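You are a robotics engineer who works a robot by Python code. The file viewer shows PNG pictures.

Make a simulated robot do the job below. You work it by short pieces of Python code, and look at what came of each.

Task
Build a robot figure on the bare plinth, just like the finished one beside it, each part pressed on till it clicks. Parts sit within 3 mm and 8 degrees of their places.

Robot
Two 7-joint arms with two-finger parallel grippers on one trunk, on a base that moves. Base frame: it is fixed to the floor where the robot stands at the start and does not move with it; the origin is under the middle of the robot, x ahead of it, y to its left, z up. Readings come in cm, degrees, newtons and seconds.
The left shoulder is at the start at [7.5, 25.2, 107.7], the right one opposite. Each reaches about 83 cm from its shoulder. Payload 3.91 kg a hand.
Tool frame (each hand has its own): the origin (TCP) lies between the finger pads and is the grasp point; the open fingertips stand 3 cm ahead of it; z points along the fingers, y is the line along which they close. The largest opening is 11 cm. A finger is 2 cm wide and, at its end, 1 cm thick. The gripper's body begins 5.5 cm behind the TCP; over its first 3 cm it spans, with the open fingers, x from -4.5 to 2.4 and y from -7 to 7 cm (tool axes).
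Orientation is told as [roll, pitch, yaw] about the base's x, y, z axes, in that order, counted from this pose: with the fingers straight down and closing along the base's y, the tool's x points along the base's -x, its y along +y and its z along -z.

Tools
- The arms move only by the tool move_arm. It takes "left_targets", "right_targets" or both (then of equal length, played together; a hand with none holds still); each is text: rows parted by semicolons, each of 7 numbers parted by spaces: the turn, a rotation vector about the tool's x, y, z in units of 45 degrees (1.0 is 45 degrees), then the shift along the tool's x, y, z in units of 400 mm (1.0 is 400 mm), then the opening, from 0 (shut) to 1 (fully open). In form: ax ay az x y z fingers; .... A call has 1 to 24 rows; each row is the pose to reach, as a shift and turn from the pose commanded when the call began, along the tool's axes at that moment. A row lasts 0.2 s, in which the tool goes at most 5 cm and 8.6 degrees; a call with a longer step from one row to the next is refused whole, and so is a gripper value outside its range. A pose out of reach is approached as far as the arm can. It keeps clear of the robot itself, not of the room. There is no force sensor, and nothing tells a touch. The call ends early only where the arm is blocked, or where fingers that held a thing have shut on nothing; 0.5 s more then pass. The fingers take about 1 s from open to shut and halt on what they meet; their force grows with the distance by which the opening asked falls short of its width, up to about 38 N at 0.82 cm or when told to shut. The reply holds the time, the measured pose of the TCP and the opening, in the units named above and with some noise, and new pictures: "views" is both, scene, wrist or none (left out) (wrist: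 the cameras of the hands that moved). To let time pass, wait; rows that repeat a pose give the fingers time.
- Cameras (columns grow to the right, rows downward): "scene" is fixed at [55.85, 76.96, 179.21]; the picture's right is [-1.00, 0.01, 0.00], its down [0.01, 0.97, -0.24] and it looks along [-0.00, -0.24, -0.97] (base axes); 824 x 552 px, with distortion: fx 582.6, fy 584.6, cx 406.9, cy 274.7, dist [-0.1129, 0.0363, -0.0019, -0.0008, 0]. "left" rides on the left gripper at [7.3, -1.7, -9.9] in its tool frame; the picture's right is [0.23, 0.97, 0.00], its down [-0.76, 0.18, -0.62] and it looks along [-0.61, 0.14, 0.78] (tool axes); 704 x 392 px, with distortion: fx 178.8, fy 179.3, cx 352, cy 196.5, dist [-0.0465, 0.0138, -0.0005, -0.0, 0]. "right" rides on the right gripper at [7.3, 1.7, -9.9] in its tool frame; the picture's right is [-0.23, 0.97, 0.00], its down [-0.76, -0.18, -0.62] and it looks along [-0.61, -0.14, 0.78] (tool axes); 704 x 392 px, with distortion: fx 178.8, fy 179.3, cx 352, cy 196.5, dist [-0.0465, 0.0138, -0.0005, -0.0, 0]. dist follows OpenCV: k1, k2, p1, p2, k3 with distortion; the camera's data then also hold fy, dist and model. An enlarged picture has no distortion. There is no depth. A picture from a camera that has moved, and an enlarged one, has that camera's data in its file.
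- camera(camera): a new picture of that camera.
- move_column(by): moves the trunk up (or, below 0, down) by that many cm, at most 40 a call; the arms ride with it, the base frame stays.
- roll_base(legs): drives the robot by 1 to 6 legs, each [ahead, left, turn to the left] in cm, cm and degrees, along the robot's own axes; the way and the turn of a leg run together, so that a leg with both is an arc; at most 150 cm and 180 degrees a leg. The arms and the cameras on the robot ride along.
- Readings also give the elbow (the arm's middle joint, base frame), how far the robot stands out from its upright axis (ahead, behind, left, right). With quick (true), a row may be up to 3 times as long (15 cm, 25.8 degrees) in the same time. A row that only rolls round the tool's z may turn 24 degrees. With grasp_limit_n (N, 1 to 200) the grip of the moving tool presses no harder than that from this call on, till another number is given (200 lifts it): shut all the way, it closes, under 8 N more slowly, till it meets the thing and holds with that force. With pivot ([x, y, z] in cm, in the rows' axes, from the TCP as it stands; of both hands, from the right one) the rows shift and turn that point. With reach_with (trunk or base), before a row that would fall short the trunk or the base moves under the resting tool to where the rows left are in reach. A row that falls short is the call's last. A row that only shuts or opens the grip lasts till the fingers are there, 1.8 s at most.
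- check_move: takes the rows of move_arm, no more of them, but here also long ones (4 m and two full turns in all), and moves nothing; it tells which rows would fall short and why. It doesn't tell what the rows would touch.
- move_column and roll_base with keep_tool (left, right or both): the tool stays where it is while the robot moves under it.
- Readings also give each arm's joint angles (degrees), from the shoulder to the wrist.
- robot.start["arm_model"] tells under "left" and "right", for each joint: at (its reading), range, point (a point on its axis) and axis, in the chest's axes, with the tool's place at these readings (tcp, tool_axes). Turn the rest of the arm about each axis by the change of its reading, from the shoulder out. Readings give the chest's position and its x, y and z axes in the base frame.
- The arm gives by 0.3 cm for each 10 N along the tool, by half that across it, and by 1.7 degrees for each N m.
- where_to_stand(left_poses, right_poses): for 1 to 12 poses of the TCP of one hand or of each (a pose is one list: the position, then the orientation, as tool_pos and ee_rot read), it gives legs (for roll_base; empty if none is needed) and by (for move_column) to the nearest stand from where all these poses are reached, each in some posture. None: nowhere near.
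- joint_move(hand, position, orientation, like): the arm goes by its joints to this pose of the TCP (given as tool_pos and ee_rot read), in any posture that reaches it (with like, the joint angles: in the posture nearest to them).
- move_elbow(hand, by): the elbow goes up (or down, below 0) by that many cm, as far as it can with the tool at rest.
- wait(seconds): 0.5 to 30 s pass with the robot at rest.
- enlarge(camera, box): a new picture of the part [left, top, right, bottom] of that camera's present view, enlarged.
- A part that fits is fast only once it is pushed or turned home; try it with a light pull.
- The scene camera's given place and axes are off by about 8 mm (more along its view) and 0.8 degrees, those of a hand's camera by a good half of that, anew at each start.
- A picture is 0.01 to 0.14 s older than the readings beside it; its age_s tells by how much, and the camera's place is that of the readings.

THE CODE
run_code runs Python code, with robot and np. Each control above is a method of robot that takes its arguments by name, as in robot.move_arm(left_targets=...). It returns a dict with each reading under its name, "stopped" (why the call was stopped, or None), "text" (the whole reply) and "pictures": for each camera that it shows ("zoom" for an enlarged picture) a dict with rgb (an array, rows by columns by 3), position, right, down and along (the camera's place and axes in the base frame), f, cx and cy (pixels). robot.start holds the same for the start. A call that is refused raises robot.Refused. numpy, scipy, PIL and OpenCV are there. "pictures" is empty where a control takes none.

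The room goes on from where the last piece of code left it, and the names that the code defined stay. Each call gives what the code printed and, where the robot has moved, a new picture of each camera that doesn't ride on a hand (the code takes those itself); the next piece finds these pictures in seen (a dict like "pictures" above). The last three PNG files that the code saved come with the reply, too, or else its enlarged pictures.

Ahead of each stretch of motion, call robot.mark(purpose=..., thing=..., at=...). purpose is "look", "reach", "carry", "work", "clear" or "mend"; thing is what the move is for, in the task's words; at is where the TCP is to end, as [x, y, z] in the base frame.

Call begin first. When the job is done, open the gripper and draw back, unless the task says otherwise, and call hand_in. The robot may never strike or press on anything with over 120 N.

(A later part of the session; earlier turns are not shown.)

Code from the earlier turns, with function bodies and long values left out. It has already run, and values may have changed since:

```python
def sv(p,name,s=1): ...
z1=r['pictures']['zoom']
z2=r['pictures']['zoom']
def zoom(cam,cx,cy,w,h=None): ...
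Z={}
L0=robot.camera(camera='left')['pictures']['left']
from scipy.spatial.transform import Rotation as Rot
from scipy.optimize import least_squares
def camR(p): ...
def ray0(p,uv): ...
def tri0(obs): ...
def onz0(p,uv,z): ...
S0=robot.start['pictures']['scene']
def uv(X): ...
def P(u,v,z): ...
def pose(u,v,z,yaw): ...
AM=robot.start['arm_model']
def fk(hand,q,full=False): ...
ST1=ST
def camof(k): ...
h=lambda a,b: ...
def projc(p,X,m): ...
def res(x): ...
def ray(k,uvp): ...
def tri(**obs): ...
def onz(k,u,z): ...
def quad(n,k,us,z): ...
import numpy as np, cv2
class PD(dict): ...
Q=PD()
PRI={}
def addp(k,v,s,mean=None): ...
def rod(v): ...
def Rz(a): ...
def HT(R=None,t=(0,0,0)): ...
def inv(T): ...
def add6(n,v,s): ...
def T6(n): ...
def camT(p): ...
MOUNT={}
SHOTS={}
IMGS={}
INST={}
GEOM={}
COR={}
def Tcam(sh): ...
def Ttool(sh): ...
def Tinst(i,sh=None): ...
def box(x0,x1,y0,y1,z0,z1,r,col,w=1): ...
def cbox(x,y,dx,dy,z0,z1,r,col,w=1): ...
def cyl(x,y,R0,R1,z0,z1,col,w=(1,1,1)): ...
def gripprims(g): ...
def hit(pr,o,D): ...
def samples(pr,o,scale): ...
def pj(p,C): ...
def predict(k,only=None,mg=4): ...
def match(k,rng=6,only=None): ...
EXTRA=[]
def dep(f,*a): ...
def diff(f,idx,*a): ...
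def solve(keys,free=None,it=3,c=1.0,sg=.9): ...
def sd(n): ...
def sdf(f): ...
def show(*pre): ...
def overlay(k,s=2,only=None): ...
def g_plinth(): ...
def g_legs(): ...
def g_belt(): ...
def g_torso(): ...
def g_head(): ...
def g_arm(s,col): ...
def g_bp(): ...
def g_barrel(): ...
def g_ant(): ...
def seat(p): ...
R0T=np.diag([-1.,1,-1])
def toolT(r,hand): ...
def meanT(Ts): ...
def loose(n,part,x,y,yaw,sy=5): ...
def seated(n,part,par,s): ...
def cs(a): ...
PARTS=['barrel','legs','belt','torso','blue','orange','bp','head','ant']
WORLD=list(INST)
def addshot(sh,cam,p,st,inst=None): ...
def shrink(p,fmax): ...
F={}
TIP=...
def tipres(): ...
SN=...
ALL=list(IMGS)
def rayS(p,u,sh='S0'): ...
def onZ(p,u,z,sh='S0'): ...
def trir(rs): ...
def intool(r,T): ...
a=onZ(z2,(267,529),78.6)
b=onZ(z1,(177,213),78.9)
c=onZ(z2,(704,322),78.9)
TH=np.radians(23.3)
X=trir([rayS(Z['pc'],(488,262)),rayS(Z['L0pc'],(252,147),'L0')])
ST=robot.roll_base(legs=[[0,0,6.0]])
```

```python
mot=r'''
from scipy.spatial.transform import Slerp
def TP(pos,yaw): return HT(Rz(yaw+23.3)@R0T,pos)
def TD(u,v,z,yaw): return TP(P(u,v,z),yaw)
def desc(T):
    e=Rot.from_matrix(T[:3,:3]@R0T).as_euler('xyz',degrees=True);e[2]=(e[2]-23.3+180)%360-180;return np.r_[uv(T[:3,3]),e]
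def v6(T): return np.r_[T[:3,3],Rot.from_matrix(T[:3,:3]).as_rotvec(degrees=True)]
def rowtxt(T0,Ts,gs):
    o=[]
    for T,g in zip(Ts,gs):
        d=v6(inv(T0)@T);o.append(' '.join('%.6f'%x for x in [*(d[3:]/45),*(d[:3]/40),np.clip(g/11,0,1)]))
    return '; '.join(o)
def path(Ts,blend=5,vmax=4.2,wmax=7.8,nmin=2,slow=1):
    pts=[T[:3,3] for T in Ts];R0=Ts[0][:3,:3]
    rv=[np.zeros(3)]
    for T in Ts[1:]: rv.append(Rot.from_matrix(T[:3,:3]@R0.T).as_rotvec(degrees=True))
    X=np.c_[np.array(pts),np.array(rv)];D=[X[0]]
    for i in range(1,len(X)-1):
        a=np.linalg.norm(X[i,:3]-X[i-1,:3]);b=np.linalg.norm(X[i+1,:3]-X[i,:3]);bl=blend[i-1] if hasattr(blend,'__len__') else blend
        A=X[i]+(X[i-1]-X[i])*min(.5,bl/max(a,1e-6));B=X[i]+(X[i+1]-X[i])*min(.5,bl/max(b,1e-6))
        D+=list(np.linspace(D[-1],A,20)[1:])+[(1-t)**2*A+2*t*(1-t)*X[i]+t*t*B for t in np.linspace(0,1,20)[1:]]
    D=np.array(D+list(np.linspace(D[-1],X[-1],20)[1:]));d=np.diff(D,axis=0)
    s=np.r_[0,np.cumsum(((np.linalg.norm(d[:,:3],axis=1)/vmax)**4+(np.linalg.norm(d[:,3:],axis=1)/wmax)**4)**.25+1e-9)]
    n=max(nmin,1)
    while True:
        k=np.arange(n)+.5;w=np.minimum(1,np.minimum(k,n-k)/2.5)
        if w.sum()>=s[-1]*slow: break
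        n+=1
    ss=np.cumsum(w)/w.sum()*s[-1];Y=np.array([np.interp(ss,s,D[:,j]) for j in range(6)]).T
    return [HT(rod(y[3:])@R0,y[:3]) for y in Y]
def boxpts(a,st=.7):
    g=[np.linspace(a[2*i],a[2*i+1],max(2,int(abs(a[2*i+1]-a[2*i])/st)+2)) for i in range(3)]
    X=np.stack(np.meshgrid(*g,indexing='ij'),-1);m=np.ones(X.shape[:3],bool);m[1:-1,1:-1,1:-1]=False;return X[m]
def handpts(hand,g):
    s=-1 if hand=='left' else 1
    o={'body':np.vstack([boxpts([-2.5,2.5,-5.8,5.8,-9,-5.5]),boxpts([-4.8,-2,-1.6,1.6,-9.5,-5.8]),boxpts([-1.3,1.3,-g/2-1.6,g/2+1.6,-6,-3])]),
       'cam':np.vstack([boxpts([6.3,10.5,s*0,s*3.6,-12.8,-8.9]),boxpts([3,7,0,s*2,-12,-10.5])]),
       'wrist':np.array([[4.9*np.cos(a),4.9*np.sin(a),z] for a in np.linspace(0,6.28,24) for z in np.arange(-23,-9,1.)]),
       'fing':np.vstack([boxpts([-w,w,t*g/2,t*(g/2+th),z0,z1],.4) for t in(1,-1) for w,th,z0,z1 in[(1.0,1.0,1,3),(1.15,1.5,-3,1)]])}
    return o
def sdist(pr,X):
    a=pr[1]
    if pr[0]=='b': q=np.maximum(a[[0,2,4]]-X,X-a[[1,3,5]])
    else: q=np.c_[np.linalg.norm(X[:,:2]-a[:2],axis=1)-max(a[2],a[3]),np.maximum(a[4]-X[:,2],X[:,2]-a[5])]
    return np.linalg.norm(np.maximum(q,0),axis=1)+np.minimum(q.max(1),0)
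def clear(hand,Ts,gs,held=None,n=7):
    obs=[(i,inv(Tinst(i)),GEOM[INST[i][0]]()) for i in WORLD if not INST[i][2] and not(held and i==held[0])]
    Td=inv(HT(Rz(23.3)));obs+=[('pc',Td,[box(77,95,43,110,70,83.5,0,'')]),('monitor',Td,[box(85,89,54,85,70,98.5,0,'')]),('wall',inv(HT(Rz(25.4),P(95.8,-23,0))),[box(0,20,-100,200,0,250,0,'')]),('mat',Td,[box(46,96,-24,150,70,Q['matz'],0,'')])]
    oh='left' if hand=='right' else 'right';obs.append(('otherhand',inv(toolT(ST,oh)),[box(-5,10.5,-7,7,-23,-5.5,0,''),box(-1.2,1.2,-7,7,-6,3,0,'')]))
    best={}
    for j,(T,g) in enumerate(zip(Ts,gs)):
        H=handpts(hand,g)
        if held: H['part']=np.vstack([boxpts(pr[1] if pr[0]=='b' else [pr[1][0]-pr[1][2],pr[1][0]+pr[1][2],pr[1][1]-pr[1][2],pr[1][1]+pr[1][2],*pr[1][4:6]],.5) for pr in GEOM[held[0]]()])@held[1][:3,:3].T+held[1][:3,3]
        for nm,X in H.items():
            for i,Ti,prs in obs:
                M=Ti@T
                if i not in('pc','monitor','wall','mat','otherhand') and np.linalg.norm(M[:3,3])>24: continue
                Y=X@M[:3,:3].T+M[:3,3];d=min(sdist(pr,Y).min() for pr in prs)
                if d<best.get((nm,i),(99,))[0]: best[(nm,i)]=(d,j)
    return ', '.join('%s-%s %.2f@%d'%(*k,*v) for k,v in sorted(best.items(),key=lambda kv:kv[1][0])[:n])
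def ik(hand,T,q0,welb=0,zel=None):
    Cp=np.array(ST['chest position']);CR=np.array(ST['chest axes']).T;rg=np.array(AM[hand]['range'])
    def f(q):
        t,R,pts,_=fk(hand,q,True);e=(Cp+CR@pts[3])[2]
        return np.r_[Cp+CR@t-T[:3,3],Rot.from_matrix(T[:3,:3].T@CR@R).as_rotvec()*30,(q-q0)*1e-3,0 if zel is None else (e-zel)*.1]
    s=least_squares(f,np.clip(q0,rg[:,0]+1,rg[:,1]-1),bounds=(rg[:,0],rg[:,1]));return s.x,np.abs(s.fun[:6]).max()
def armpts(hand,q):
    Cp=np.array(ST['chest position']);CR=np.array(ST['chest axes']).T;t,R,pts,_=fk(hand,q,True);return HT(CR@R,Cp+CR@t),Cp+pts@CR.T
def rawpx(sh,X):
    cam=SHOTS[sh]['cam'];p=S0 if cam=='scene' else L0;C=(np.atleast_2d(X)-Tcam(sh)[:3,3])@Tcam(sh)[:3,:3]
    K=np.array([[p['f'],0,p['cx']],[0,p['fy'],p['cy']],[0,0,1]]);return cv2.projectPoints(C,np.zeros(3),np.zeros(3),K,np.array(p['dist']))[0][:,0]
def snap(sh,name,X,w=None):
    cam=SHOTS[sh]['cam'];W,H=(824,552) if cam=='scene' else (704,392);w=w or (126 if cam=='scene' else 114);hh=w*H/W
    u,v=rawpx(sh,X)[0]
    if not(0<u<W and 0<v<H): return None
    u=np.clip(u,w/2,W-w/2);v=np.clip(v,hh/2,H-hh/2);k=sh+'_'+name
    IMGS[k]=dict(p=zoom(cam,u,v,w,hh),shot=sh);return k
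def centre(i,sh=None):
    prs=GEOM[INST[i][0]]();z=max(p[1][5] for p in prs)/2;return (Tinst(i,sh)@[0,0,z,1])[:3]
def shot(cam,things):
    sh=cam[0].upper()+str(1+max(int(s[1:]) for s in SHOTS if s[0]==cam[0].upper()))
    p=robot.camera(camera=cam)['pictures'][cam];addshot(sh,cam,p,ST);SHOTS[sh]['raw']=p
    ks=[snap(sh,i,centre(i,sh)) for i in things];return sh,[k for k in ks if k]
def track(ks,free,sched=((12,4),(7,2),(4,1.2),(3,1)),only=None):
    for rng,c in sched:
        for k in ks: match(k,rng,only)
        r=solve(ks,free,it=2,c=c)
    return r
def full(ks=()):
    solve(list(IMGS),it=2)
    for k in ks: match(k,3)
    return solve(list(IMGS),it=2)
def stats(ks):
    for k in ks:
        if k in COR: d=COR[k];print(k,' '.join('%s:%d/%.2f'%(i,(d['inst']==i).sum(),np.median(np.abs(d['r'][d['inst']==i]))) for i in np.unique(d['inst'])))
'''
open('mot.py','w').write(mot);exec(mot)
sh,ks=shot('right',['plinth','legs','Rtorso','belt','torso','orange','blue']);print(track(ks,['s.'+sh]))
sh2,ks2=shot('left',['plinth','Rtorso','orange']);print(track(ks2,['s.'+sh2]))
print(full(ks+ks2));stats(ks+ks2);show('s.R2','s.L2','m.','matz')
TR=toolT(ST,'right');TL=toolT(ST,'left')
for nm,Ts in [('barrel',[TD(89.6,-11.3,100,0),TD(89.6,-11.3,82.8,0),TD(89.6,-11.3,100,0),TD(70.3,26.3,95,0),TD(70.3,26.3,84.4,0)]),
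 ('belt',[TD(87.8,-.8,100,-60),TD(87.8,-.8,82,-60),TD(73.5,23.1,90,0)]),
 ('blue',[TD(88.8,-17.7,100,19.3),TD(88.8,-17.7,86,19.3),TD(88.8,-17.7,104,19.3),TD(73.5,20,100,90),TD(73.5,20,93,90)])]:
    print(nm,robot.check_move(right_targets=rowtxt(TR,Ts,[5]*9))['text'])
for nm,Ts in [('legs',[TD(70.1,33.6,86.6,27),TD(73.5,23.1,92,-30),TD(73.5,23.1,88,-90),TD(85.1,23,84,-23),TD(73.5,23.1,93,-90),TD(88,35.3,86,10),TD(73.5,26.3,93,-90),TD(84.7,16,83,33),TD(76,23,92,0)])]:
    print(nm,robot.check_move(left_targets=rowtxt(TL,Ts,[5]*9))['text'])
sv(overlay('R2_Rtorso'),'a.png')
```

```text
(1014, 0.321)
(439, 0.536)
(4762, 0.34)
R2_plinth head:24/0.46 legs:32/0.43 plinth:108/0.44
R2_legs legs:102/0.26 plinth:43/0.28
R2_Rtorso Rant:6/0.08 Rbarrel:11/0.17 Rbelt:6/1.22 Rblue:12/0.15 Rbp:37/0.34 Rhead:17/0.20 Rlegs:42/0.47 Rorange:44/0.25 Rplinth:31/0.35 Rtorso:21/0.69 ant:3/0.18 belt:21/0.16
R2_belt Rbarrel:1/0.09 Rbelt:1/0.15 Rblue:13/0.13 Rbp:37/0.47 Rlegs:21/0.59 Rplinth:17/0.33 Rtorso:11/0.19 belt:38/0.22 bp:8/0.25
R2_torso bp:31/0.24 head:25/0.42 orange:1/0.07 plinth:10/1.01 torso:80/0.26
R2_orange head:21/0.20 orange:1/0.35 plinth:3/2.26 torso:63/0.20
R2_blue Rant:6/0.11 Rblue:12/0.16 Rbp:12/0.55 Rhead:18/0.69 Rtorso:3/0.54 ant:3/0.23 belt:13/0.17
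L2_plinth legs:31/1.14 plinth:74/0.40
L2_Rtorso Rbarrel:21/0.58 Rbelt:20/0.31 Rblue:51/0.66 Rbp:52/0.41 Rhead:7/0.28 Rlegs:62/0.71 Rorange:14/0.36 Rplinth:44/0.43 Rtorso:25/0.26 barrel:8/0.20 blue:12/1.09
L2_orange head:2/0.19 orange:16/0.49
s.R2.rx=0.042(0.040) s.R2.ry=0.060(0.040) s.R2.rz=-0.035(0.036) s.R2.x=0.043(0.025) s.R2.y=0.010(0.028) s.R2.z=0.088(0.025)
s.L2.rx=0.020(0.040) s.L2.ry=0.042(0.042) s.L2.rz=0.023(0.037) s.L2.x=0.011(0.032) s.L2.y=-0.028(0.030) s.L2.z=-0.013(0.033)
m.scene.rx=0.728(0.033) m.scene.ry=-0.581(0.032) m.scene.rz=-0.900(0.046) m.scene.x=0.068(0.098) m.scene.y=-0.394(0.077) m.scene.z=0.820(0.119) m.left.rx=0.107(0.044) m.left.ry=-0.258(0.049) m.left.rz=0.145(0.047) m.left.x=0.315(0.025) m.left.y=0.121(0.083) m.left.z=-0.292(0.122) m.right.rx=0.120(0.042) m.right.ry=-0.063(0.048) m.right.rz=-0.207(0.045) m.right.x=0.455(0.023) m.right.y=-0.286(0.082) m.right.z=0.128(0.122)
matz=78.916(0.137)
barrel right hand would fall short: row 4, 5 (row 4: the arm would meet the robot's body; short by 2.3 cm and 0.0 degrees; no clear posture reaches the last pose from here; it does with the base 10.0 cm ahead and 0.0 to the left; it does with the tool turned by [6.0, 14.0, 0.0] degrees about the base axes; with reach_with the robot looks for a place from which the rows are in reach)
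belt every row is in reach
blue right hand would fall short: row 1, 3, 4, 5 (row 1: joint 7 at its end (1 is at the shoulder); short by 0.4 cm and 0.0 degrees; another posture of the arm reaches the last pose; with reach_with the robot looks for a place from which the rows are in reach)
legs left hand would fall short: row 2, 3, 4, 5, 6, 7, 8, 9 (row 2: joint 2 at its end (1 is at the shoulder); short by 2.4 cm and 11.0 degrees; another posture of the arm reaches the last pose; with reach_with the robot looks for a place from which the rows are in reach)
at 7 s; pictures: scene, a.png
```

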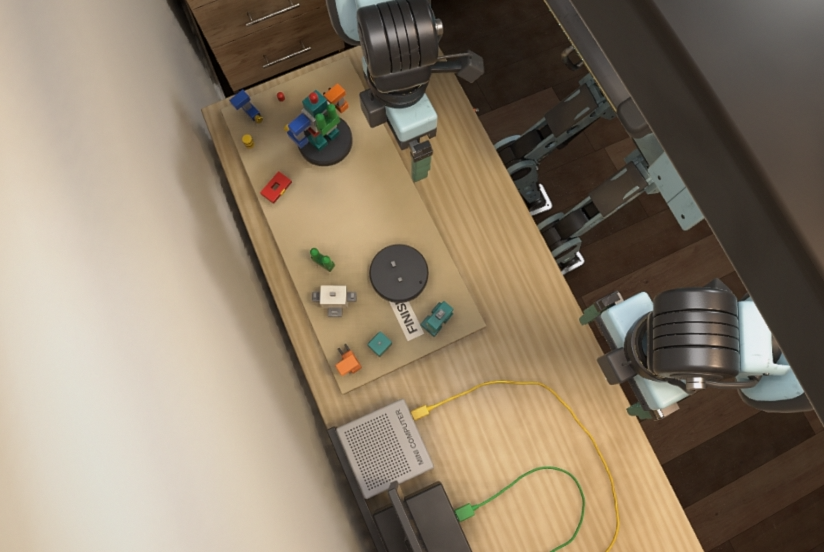

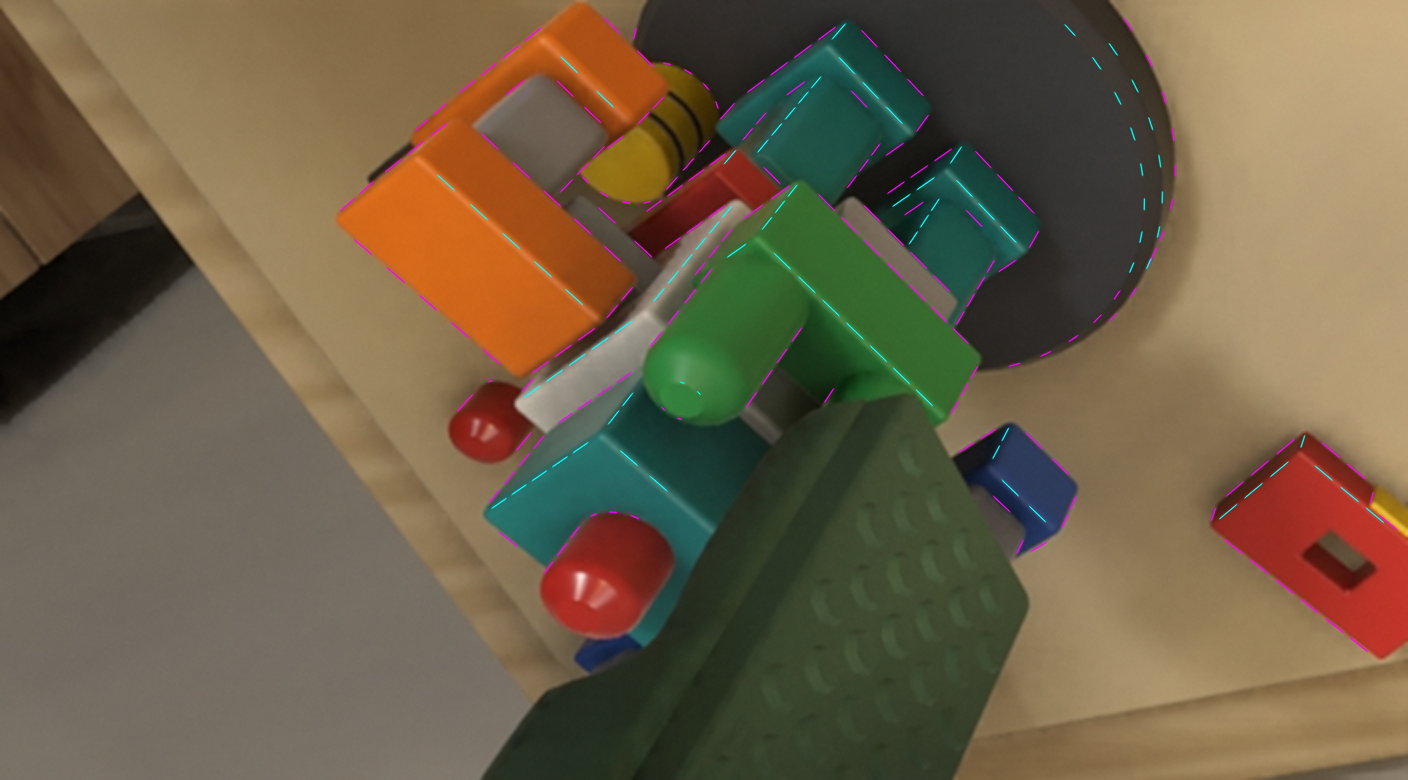

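```python
def lean(T,a,d=2.0): return T@HT(None,[0,0,d])@HT(rod([0,-a,0]))@HT(None,[0,0,-d])
print(desc(lean(TD(0,0,0,0),15)),lean(TD(0,0,0,0),15)[:3,2])
for nm,Ts in [('bar15',[lean(TD(70.3,26.3,z,40),15) for z in(95,88,84)]),('bar10',[lean(TD(70.3,26.3,z,40),10) for z in(95,88,84)]),('ant',[TD(73.5,23.1,z,0) for z in (103,99,96)]),('blue',[TD(73.5,19.7,z,0) for z in (100,96,93)]),('belt',[TD(73.5,23.1,z,0) for z in (96,92,89)])]:
    print(nm,robot.check_move(right_targets=rowtxt(TR,Ts,[5]*9))['text'])
qR=np.array(ST['right_joint angles']);qL=np.array(ST['left_joint angles'])
qRf=qR*[1,1,1,1,1,-1,1]+[0,0,0,0,180,0,180]
for nm,T in [('barlim',TD(70.3,24,95,0)),('bar15',lean(TD(70.3,26.3,84,40),15)),('barpick',lean(TD(89.6,-11.3,82.8,25),15)),('barhigh',lean(TD(80,-12,104,25),15)),('beltpick',TD(87.8,-.8,82,-60)),('belt',TD(73.5,23.1,90,0)),('bluepick',TD(88.8,-17.7,86,19.3)),('blue',TD(73.5,20,93,90)),('ant',TD(73.5,23.1,97,0))]:
    for ze in (108,116):
        q,e=ik('right',T,qRf,zel=ze);print(nm,ze,np.round(q),round(e,3))
qLn=np.array([138,30,74,80,76,100,100.])
for nm,T in [('legs',TD(70.1,33.6,86.6,27)),('legs2',TD(73.5,23.1,88,-90)),('torso',TD(85.1,23,84,-23)),('or',TD(88,35.3,86,10)),('or2',TD(73.5,26.3,93,-90)),('bp',TD(84.7,16,83,33)),('head2',TD(73.5,23.1,96,-90))]:
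    for ze in (108,116):
        q,e=ik('left',T,np.array([138,30,74,80,-100,-100,0.]),zel=ze);q2,e2=ik('left',T,qL,zel=ze+10);print(nm,ze,np.round(q),round(e,3),np.round(q2),round(e2,3))
```

```text
[ -0.518   0.     -0.068   0.    -15.      0.   ] [ 0.238  0.102 -0.966]
bar15 every row is in reach
bar10 every row is in reach
ant right hand would fall short: row 1, 2 (row 1: the arm would meet the robot's body; short by 2.2 cm and 0.0 degrees; another posture of the arm reaches the last pose; with reach_with the robot looks for a place from which the rows are in reach)
blue every row is in reach
belt every row is in reach
barlim 108 [ 121.  -13.  -76.   63.   83. -102.   77.] 0.0
barlim 116 [ 138.  -13. -102.   63.  111.  -84.   75.] 0.0
bar15 108 [ 123.   -8. -102.   77.   83.  -69.   50.] 0.0
bar15 116 [ 139.  -15. -122.   77.  106.  -50.   49.] 0.0
barpick 108 [ 124.   32. -106.   71.   93.  -62.   16.] 0.0
barpick 116 [ 141.   22. -142.   71.  125.  -43.    8.] 0.001
barhigh 108 [ 119.   41.  -61.   94.   82. -104.   27.] 0.0
barhigh 116 [140.  45. -92.  94.  97. -87.  27.] 0.0
beltpick 108 [ 124.    9. -113.   49.  107.  -75.   99.] 0.0
beltpick 116 [ 135.    0. -147.   49.  143.  -62.   90.] 0.028
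belt 108 [122. -12. -88.  57.  89. -92.  71.] 0.0
belt 116 [ 139.  -16. -118.   57.  124.  -74.   66.] 0.0
bluepick 108 [123.  30. -99.  55.  96. -84.   8.] 0.0
bluepick 116 [ 141.   19. -146.   55.  137.  -65.   -2.] 0.001
blue 108 [121.  -6. -81.  65.  86. -98. -17.] 0.0
blue 116 [ 138.   -8. -107.   65.  113.  -80.  -20.] 0.0
ant 108 [ 120.  -15.  -69.   54.   76. -106.   69.] 0.0
ant 116 [ 137.  -14. -100.   54.  111.  -88.   68.] 0.0
legs 108 [ 156.  -23.  147.   99. -122.  -56.  -23.] 5.401 [-32. 140.  51. 108. 104. -65.  82.] 0.0
legs 116 [ 156.  -23.  147.   99. -122.  -56.  -23.] 5.404 [-23. 147.  37. 108. 114. -54.  78.] 0.027
legs2 108 [156. -23. 147. 117. -85. -56. 172.] 11.539 [-57. 147.  86.  99.  91. -85. -26.] 1.054
legs2 116 [156. -23. 147. 117. -85. -56. 172.] 11.538 [-55. 147.  84.  99.  93. -84. -26.] 1.105
torso 108 [ 133.  -23.  147.   40. -139.  -72.  -27.] 2.011 [-63. 147.  89.  85.  86. -78.  27.] 6.243
torso 116 [ 133.  -23.  147.   41. -139.  -72.  -27.] 1.978 [-63. 147.  88.  85.  86. -78.  27.] 6.245
or 108 [112. -23.  71.  48. -73. -95. -15.] 0.142 [-60. 147.  88.  67.  90. -83.  42.] 3.179
or 116 [ 139.  -15.  147.   50. -141.  -67.   -7.] 0.01 [-59. 147.  87.  67.  91. -82.  42.] 3.19
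or2 108 [164. -23. 147. 121. -89. -54. 172.] 9.635 [-41. 147.  73.  97. 104. -81. -31.] 0.055
or2 116 [164. -23. 147. 121. -89. -54. 172.] 9.641 [-39. 147.  71.  98. 105. -80. -32.] 0.214
bp 108 [115. -20.  16.   2. -18. -89.  50.] 2.67 [-65. 147.  89.  91.  84. -74.  89.] 9.136
bp 116 [115. -20.   0.   2.  -3. -89.  51.] 2.673 [-64. 147.  89.  91.  84. -74.  90.] 9.136
head2 108 [167. -23. 147. 122. -91. -57. 172.] 11.363 [-48. 147.  88.  98.  99. -91. -27.] 1.208
head2 116 [168. -23. 147. 122. -91. -57. 172.] 11.359 [-46. 147.  86.  98. 100. -89. -27.] 1.241
at 7 s; pictures: scene
```

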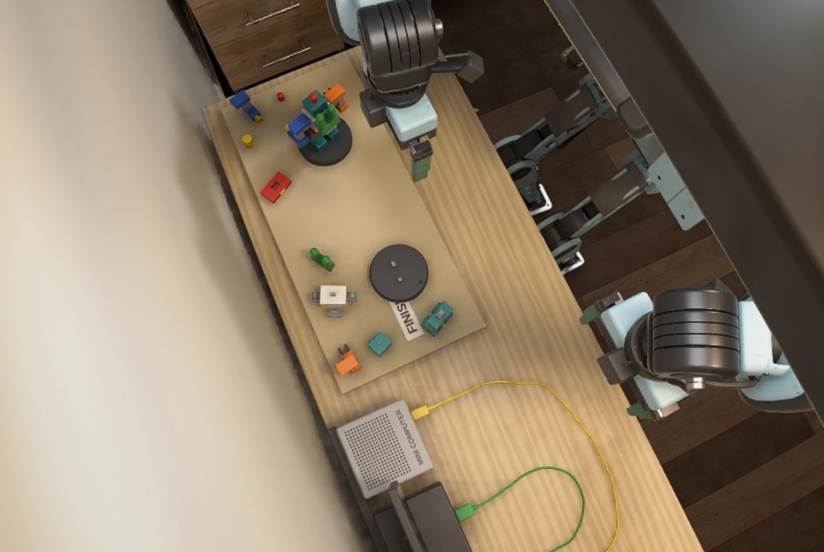

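```python
qN=np.array([130,40,-95,80,95,-80,0.])
for nm,T in [('legs',TD(70.1,33.6,86.6,27)),('legs2',TD(73.5,23.1,88,-90)),('torso',TD(85.1,23,84,-23)),('or',TD(88,35.3,86,10)),('or2',TD(73.5,26.3,93,-90)),('bp',TD(84.7,16,83,33)),('head',TD(81,33.5,82.5,114)),('head2',TD(73.5,23.1,96,-90))]:
    for ze in (108,116):
        q,e=ik('left',T,qN,zel=ze);print(nm,ze,np.round(q),round(e,3))
def sweep(hand,q0,q1,g=11):
    Ts=[]
    for t in np.linspace(0,1,11):
        T,pts=armpts(hand,q0+(q1-q0)*t);Ts.append(T);print('  ',np.round(uv(T[:3,3]),1),np.round(uv(pts[5]),1),np.round(uv(pts[3]),1))
    print(clear(hand,Ts,[g]*11))
TA=lean(TD(80,-13,103,25),15);qA,e=ik('right',TA,qRf,zel=114);print(qA,e);sweep('right',qR,qA)
TB=TD(70.1,33.6,95,27);qB,e=ik('left',TB,qN,zel=113);print(qB,e);sweep('left',qL,qB)
Tg=lean(TP(Tinst('barrel')[:3,3]+[0,0,3.9],25),15)
for yw in (10,15,20,25,30): print(yw,clear('right',[lean(TP(Tinst('barrel')[:3,3]+[0,0,z],yw),15) for z in (3.9,6,9)],[4]*3))
```

```text
legs 108 [123.  48. -95. 108.  90. -86.  84.] 0.0
legs 116 [ 143.   43. -123.  108.  101.  -69.   83.] 0.0
legs2 108 [122.  30. -92.  96.  90. -88. -26.] 0.0
legs2 116 [ 139.   26. -116.   96.  105.  -72.  -29.] 0.0
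torso 108 [ 123.   14. -103.   58.   98.  -80.   18.] 0.0
torso 116 [ 140.    3. -145.   58.  141.  -61.    7.] 0.001
or 108 [ 123.   22. -100.   50.   97.  -84.   34.] 0.0
or 116 [ 139.   12. -147.   50.  141.  -67.   25.] 0.01
or2 108 [121.  34. -82.  97.  91. -97. -29.] 0.0
or2 116 [ 139.   33. -107.   97.  104.  -81.  -31.] 0.0
bp 108 [ 123.    4. -108.   51.  103.  -77.   77.] 0.0
bp 116 [ 137.   -7. -147.   51.  146.  -62.   65.] 0.019
head 108 [ 123.   33. -105.   77.   95.  -77.  155.] 0.0
head 116 [ 141.   24. -137.   77.  120.  -59.  149.] 0.0
head2 108 [ 121.   28.  -77.   94.   90. -103.  -26.] 0.0
head2 116 [ 138.   29. -100.   94.  104.  -87.  -28.] 0.0
[135.442  46.209 -86.542  95.123  94.243 -89.275  26.942] 0.00011056714352264407
   [ 68.   12.7 110. ] [ 67.9  12.7 129. ] [ 61.2 -15.3 118. ]
   [ 65.1  17.  111.4] [ 69.4  10.1 128.5] [ 61.2 -17.7 117.7]
   [ 63.6  20.3 116. ] [ 70.7   7.4 128. ] [ 61.1 -20.  117.5]
   [ 65.2  21.7 122.4] [ 71.9   4.6 127.4] [ 60.9 -22.3 117.2]
   [ 70.2  20.5 128.2] [ 72.9   1.8 126.7] [ 60.4 -24.6 116.8]
   [ 77.5  16.9 131.1] [ 73.7  -1.  125.9] [ 59.9 -26.9 116.4]
   [ 85.   11.2 129.6] [ 74.4  -3.9 125.1] [ 59.1 -29.1 116. ]
   [ 90.1   4.5 124. ] [ 74.8  -6.8 124.2] [ 58.2 -31.3 115.5]
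   [ 91.   -2.2 116. ] [ 75.1  -9.6 123.3] [ 57.2 -33.4 115. ]
   [ 87.1  -8.2 108.2] [ 75.2 -12.5 122.3] [ 56.  -35.4 114.5]
   [ 79.5 -13.2 102.9] [ 75.1 -15.3 121.3] [ 54.6 -37.2 114. ]
fing-wall -1.93@8, body-wall 2.86@8, fing-Rant 4.27@10, fing-Rhead 5.42@10, cam-wall 5.81@6, fing-Rbp 7.24@10, fing-Rtorso 7.64@10
[134.425  47.516 -96.083 106.565  99.486 -90.938  83.431] 0.0001622302838768519
   [ 56.1  50.7 111.4] [ 56.   50.7 130.4] [ 28.2  62.8 124.8]
   [ 55.6  53.9 109. ] [ 54.9  55.9 127.9] [ 26.3  64.8 120.8]
   [ 55.8  55.5 105.9] [ 54.7  59.3 124.4] [ 25.7  66.3 116.4]
   [ 56.9  55.4 102.5] [ 55.7  60.9 120.7] [ 26.7  67.2 112.3]
   [58.8 53.7 99.5] [ 57.8  60.5 117.2] [ 28.9  67.5 108.7]
   [61.1 50.7 97.1] [ 60.6  58.4 114.5] [ 32.2  67.1 106.1]
   [63.5 46.8 95.5] [ 63.7  54.6 112.9] [ 36.2  66.2 104.8]
   [65.6 42.7 94.7] [ 66.4  49.7 112.3] [ 40.5  64.7 104.9]
   [67.4 38.7 94.4] [ 68.5  44.2 112.5] [ 44.6  62.7 106.4]
   [68.8 35.6 94.5] [ 69.7  38.6 113.2] [ 48.1  60.3 109.2]
   [70.1 33.6 95. ] [ 70.1  33.6 114. ] [ 50.7  57.5 113. ]
fing-legs 5.73@8, cam-otherhand 7.16@10, body-otherhand 8.19@10, wrist-otherhand 8.84@10, body-legs 10.71@9, fing-mat 10.77@7, fing-plinth 10.91@10
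10 fing-mat 0.68@0, fing-barrel 1.11@0, fing-blue 1.50@1, body-blue 1.78@0, body-Rblue 1.87@0, cam-Rtorso 2.23@0, cam-Rhead 2.43@1
15 fing-mat 0.68@0, fing-barrel 1.11@0, fing-blue 1.38@0, body-Rblue 1.40@0, body-blue 1.56@0, body-wall 2.91@0, cam-Rorange 3.00@0
20 fing-mat 0.68@0, body-Rblue 1.05@0, fing-barrel 1.11@0, fing-blue 1.22@0, body-blue 1.36@0, body-wall 2.83@0, cam-Rorange 3.44@0
25 fing-mat 0.68@0, body-Rblue 1.02@0, fing-blue 1.05@0, fing-barrel 1.11@0, body-blue 1.20@0, body-wall 2.78@0, fing-wall 3.52@0
30 fing-mat 0.68@0, fing-blue 1.01@0, body-blue 1.09@0, fing-barrel 1.11@0, body-Rblue 1.37@0, body-wall 2.68@0, fing-wall 3.33@0
at 7 s; pictures: none, as the robot has not moved
```

```python
TA=lean(TD(68,-9,108,10),12);qA,e=ik('right',TA,qRf,zel=115);print(qA,e);sweep('right',qR,qA)
def eul(T): return [float(x) for x in Rot.from_matrix(T[:3,:3]@R0T).as_euler('xyz',degrees=True)]
def pos(T): return [round(float(x),2) for x in T[:3,3]]
def brief(r):
    print('t',r['time'],'stopped',r['stopped'],'trunk',r['trunk travel left (down, up)'])
    for hh in('left','right'): print(' ',hh,np.round(desc(toolT(r,hh)),2),'gap',r[hh+'_finger_gap'],r[hh+'_joint angles'],'elbow z',r[hh+'_elbow'][2])
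    ex=[l for l in r['text'].split('\n') if l.split(':')[0] not in robot.start]
    if ex: print(ex)
Ts=[armpts('right',qR+(qA-qR)*t)[0] for t in np.linspace(0,1,21)]
if max(uv(T[:3,3])[0] for T in Ts)<85:
    robot.mark(purpose='reach',thing='yellow barrel',at=pos(TA))
    ST=robot.joint_move(hand='right',position=pos(TA),orientation=eul(TA),like=[float(x) for x in qA]);brief(ST)
```

```text
[ 136.047   45.251  -72.917  114.638  100.6   -104.915   63.667] 0.00011687424493089793
   [ 68.   12.7 110. ] [ 67.9  12.7 129. ] [ 61.2 -15.3 118. ]
   [ 63.7  17.8 112.2] [ 68.1  10.3 129.1] [ 61.2 -17.6 117.8]
   [ 60.5  21.2 118. ] [ 68.2   7.9 129.1] [ 61.1 -19.9 117.7]
   [ 60.3  22.4 125.6] [ 68.1   5.5 129. ] [ 60.8 -22.2 117.5]
   [ 63.8  21.3 132.2] [ 67.9   3.1 128.8] [ 60.4 -24.5 117.2]
   [ 69.9  18.4 135.2] [ 67.5   0.8 128.6] [ 59.8 -26.7 116.9]
   [ 76.2  14.3 133.5] [ 67.   -1.5 128.3] [ 59.  -28.9 116.6]
   [ 80.1   9.5 127.6] [ 66.4  -3.7 128. ] [ 58.1 -31.  116.2]
   [ 79.8   4.  119.6] [ 65.6  -5.8 127.6] [ 57.1 -33.1 115.9]
   [ 75.1  -2.1 112.2] [ 64.7  -7.8 127.1] [ 55.9 -35.  115.4]
   [ 67.6  -9.1 108. ] [ 63.7  -9.8 126.5] [ 54.6 -36.9 115. ]
fing-wall 8.52@8, fing-Rant 12.14@10, body-wall 12.58@7, fing-Rbp 12.73@10, fing-Rhead 12.84@10, cam-wall 13.83@6, fing-Rorange 14.21@10
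t 13.6 stopped None trunk [-34.1, 17.3]
  left [ 55.95  50.73 111.36   0.     0.     2.3 ] gap 10.99 [34.4, 118.8, 19.8, 113.7, 125.7, -97.2, 30.3] elbow z 124.71
  right [ 67.63  -8.95 108.04   0.2  -12.1   10.  ] gap 11.02 [135.3, 45.4, -72.1, 114.7, 100.3, -105.2, 63.6] elbow z 114.74
at 14 s; pictures: scene
```

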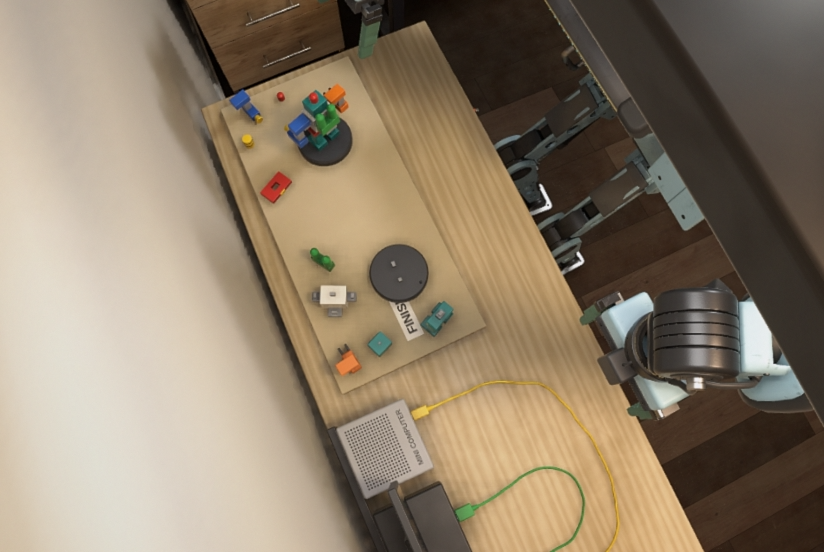

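```python
sh,ks=shot('right',['plinth','Rtorso','Rlegs','belt','torso','barrel','blue']);print(track(ks,['s.'+sh]))
print(full(ks));stats(ks);show('s.'+sh,'m.right','matz','f.')
CUR={'right':Ttool(sh),'left':Ttool('L2')};GAP={'right':11,'left':11}
def plan(hand,way,g1=None,gspan=(0,.7),held=None,chk=True,**kw):
    Ts=path([CUR[hand]]+way,**kw);n=len(Ts);g0=GAP[hand];g1=g0 if g1 is None else g1
    gs=[g0+(g1-g0)*np.clip(((i+1)/n-gspan[0])/(gspan[1]-gspan[0]),0,1) for i in range(n)]
    if chk:
        print(n,'rows;',clear(hand,Ts,[ST[hand+'_finger_gap']]*n if held else gs,held))
        print(robot.check_move(**{hand+'_targets':rowtxt(CUR[hand],Ts[:24],gs)})['text'])
    return hand,Ts,gs
def go(pl,purpose=None,thing=None,quiet=False,**kw):
    global ST
    hand,Ts,gs=pl
    if purpose: robot.mark(purpose=purpose,thing=thing,at=pos(Ts[-1]))
    ST=robot.move_arm(**{hand+'_targets':rowtxt(CUR[hand],Ts,gs)},**kw)
    CUR[hand]=Ts[-1].copy();GAP[hand]=gs[-1]
    if not quiet or ST['stopped']: brief(ST)
    print('  meas-cmd',np.round(desc(toolT(ST,hand))-desc(CUR[hand]),2),'gap',ST[hand+'_finger_gap'],'t',ST['time'])
    if ST['stopped']: CUR[hand]=toolT(ST,hand);raise RuntimeError(ST['stopped'])
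def up(T,dz): return HT(None,[0,0,dz])@T
Tg=lean(TP(Tinst('barrel')[:3,3]+[0,0,3.85],10),12)
PL=plan('right',[up(Tg,18),up(Tg,3.5)],3.8,blend=8)
sv(overlay(sh+'_Rtorso'),'a.png');sv(IMGS[sh+'_Rlegs']['p'],'b.png',2)
```

```text
(1235, 0.446)
(5993, 0.347)
R3_plinth head:10/0.26 legs:17/0.20 plinth:96/0.41
R3_Rtorso Rant:14/0.10 Rbarrel:1/0.30 Rbelt:5/1.57 Rblue:8/0.28 Rbp:50/0.60 Rhead:44/0.44 Rlegs:7/0.28 Rorange:44/0.31 Rplinth:13/0.26 Rtorso:25/1.84 ant:3/0.11 barrel:14/0.15 belt:5/0.18 blue:23/0.45
R3_Rlegs Rant:5/0.19 Rbarrel:7/0.38 Rbelt:5/1.56 Rbp:48/0.61 Rhead:28/0.38 Rlegs:10/0.21 Rorange:66/0.49 Rplinth:35/0.24 Rtorso:26/1.78 ant:6/0.16 blue:2/0.02
R3_belt Rant:14/0.44 Rblue:11/0.60 Rbp:43/0.62 Rhead:41/0.36 Rorange:14/0.19 Rplinth:7/0.09 Rtorso:22/2.12 barrel:18/0.32 belt:5/0.49
R3_torso bp:29/0.35 head:22/0.41 orange:35/0.46 plinth:10/0.11 torso:67/0.27
R3_barrel Rant:14/0.08 Rblue:11/0.26 Rbp:30/0.54 Rhead:43/0.41 Rorange:5/0.07 Rplinth:2/0.27 Rtorso:15/0.85 ant:5/0.21 barrel:18/0.12 belt:5/0.12 blue:39/0.33
R3_blue Rant:8/0.22 Rhead:19/0.44 Rtorso:4/1.56 ant:1/0.31 barrel:18/0.11 blue:39/0.24
s.R3.rx=0.037(0.034) s.R3.ry=0.040(0.035) s.R3.rz=0.052(0.031) s.R3.x=0.060(0.032) s.R3.y=-0.016(0.030) s.R3.z=0.040(0.026)
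m.right.rx=0.130(0.036) m.right.ry=-0.066(0.043) m.right.rz=-0.223(0.040) m.right.x=0.453(0.022) m.right.y=-0.270(0.076) m.right.z=-0.032(0.103)
matz=79.100(0.117)
f.w=0.964(0.010) f.x=0.010(0.069) f.z=2.952(0.090) f.y=5.553(0.036)
11 rows; fing-blue 1.66@10, fing-barrel 2.12@10, cam-Rhead 2.47@10, body-wall 2.64@8, cam-Rtorso 2.78@10, body-Rblue 3.30@10, cam-Rant 3.47@10
every row is in reach
at 14 s; pictures: scene, a.png, b.png
```

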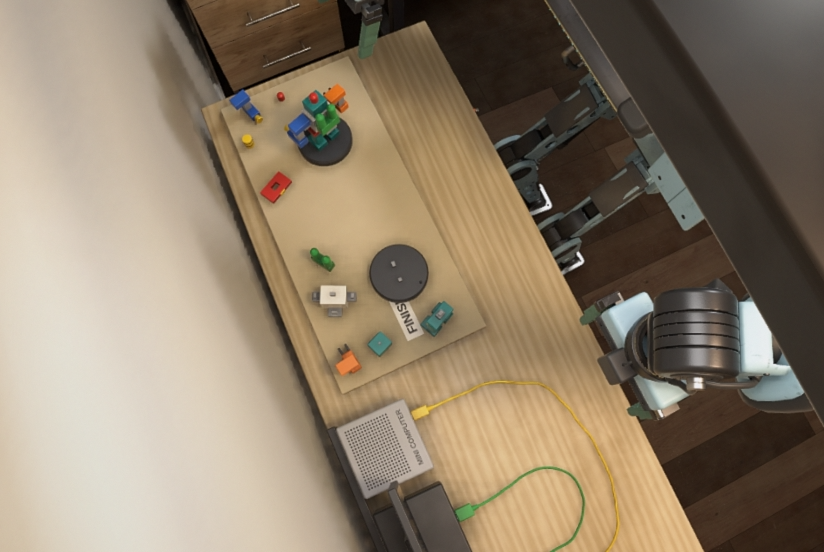

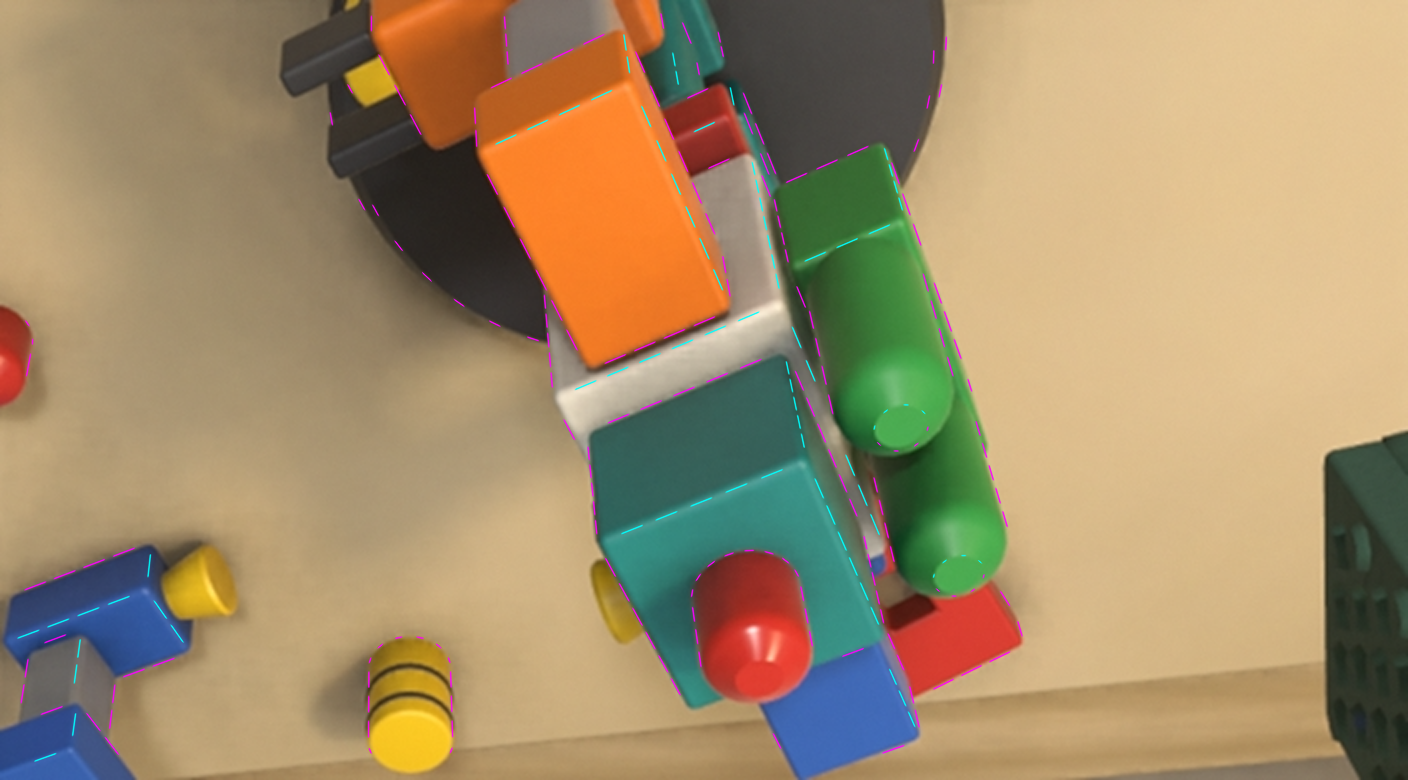

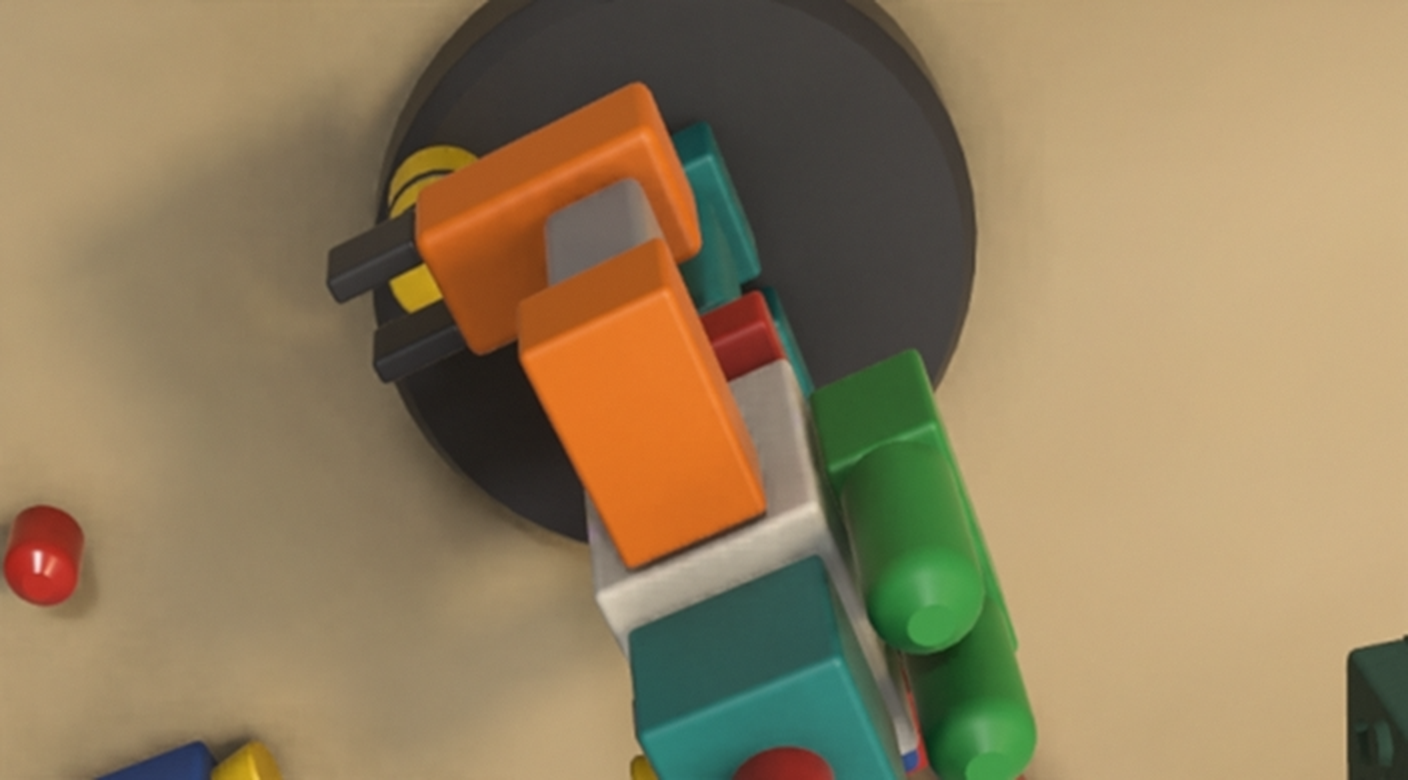

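```python
for p_ in PARTS:
    if p_ in('barrel','ant'): continue
    for k in ('x','y','z'): PRI['p.R%s.%s'%(p_,k)]=(0,.015)
PL=plan('right',[up(Tg,18),up(Tg,3.5)],3.8,gspan=(0,.55),blend=8,chk=False,vmax=3.8)
go(PL,'reach','yellow barrel')
sh,ks=shot('right',['barrel','blue','ant','belt','Rlegs','Rbelt']);print(track(ks,['s.'+sh]))
print(full(ks));stats(ks);show('s.'+sh,'m.right','matz','f.');print(desc(Ttool(sh))-desc(CUR['right']))
sv(SHOTS[sh]['raw'],'c.png',2);sv(overlay(sh+'_barrel'),'a.png');sv(overlay(ks[-1]),'b.png')
```

```text
t 16.4 stopped None trunk [-34.1, 17.3]
  left [ 55.94  50.72 111.38   0.     0.     2.3 ] gap 10.99 [34.5, 118.8, 19.9, 113.6, 125.8, -97.3, 30.3] elbow z 124.77
  right [ 89.15 -11.48  86.51  -0.4  -11.9   10.1 ] gap 3.8 [116.2, 31.3, -85.3, 69.7, 78.8, -80.2, 30.9] elbow z 105.13
["right joints allow a turn about the tool's z of: [140.0, -200.0]"]
  meas-cmd [ 0.1  -0.12  0.1  -0.4   0.1   0.1 ] gap 3.8 t 16.4
(179, 0.388)
(6173, 0.348)
R4_barrel barrel:46/0.46 blue:3/0.19
R4_blue blue:54/0.38
R4_ant ant:28/0.22
R4_belt belt:49/0.10
s.R4.rx=0.006(0.046) s.R4.ry=-0.048(0.050) s.R4.rz=0.062(0.035) s.R4.x=0.019(0.028) s.R4.y=-0.025(0.028) s.R4.z=-0.031(0.026)
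m.right.rx=0.113(0.037) m.right.ry=-0.060(0.040) m.right.rz=-0.226(0.037) m.right.x=0.449(0.021) m.right.y=-0.273(0.074) m.right.z=-0.025(0.098)
matz=79.079(0.110)
f.w=0.962(0.010) f.x=0.015(0.067) f.z=2.943(0.089) f.y=5.547(0.035)
[-0.064 -0.164  0.143 -0.347  0.012  0.087]
at 16 s; pictures: scene, c.png, a.png, b.png
```

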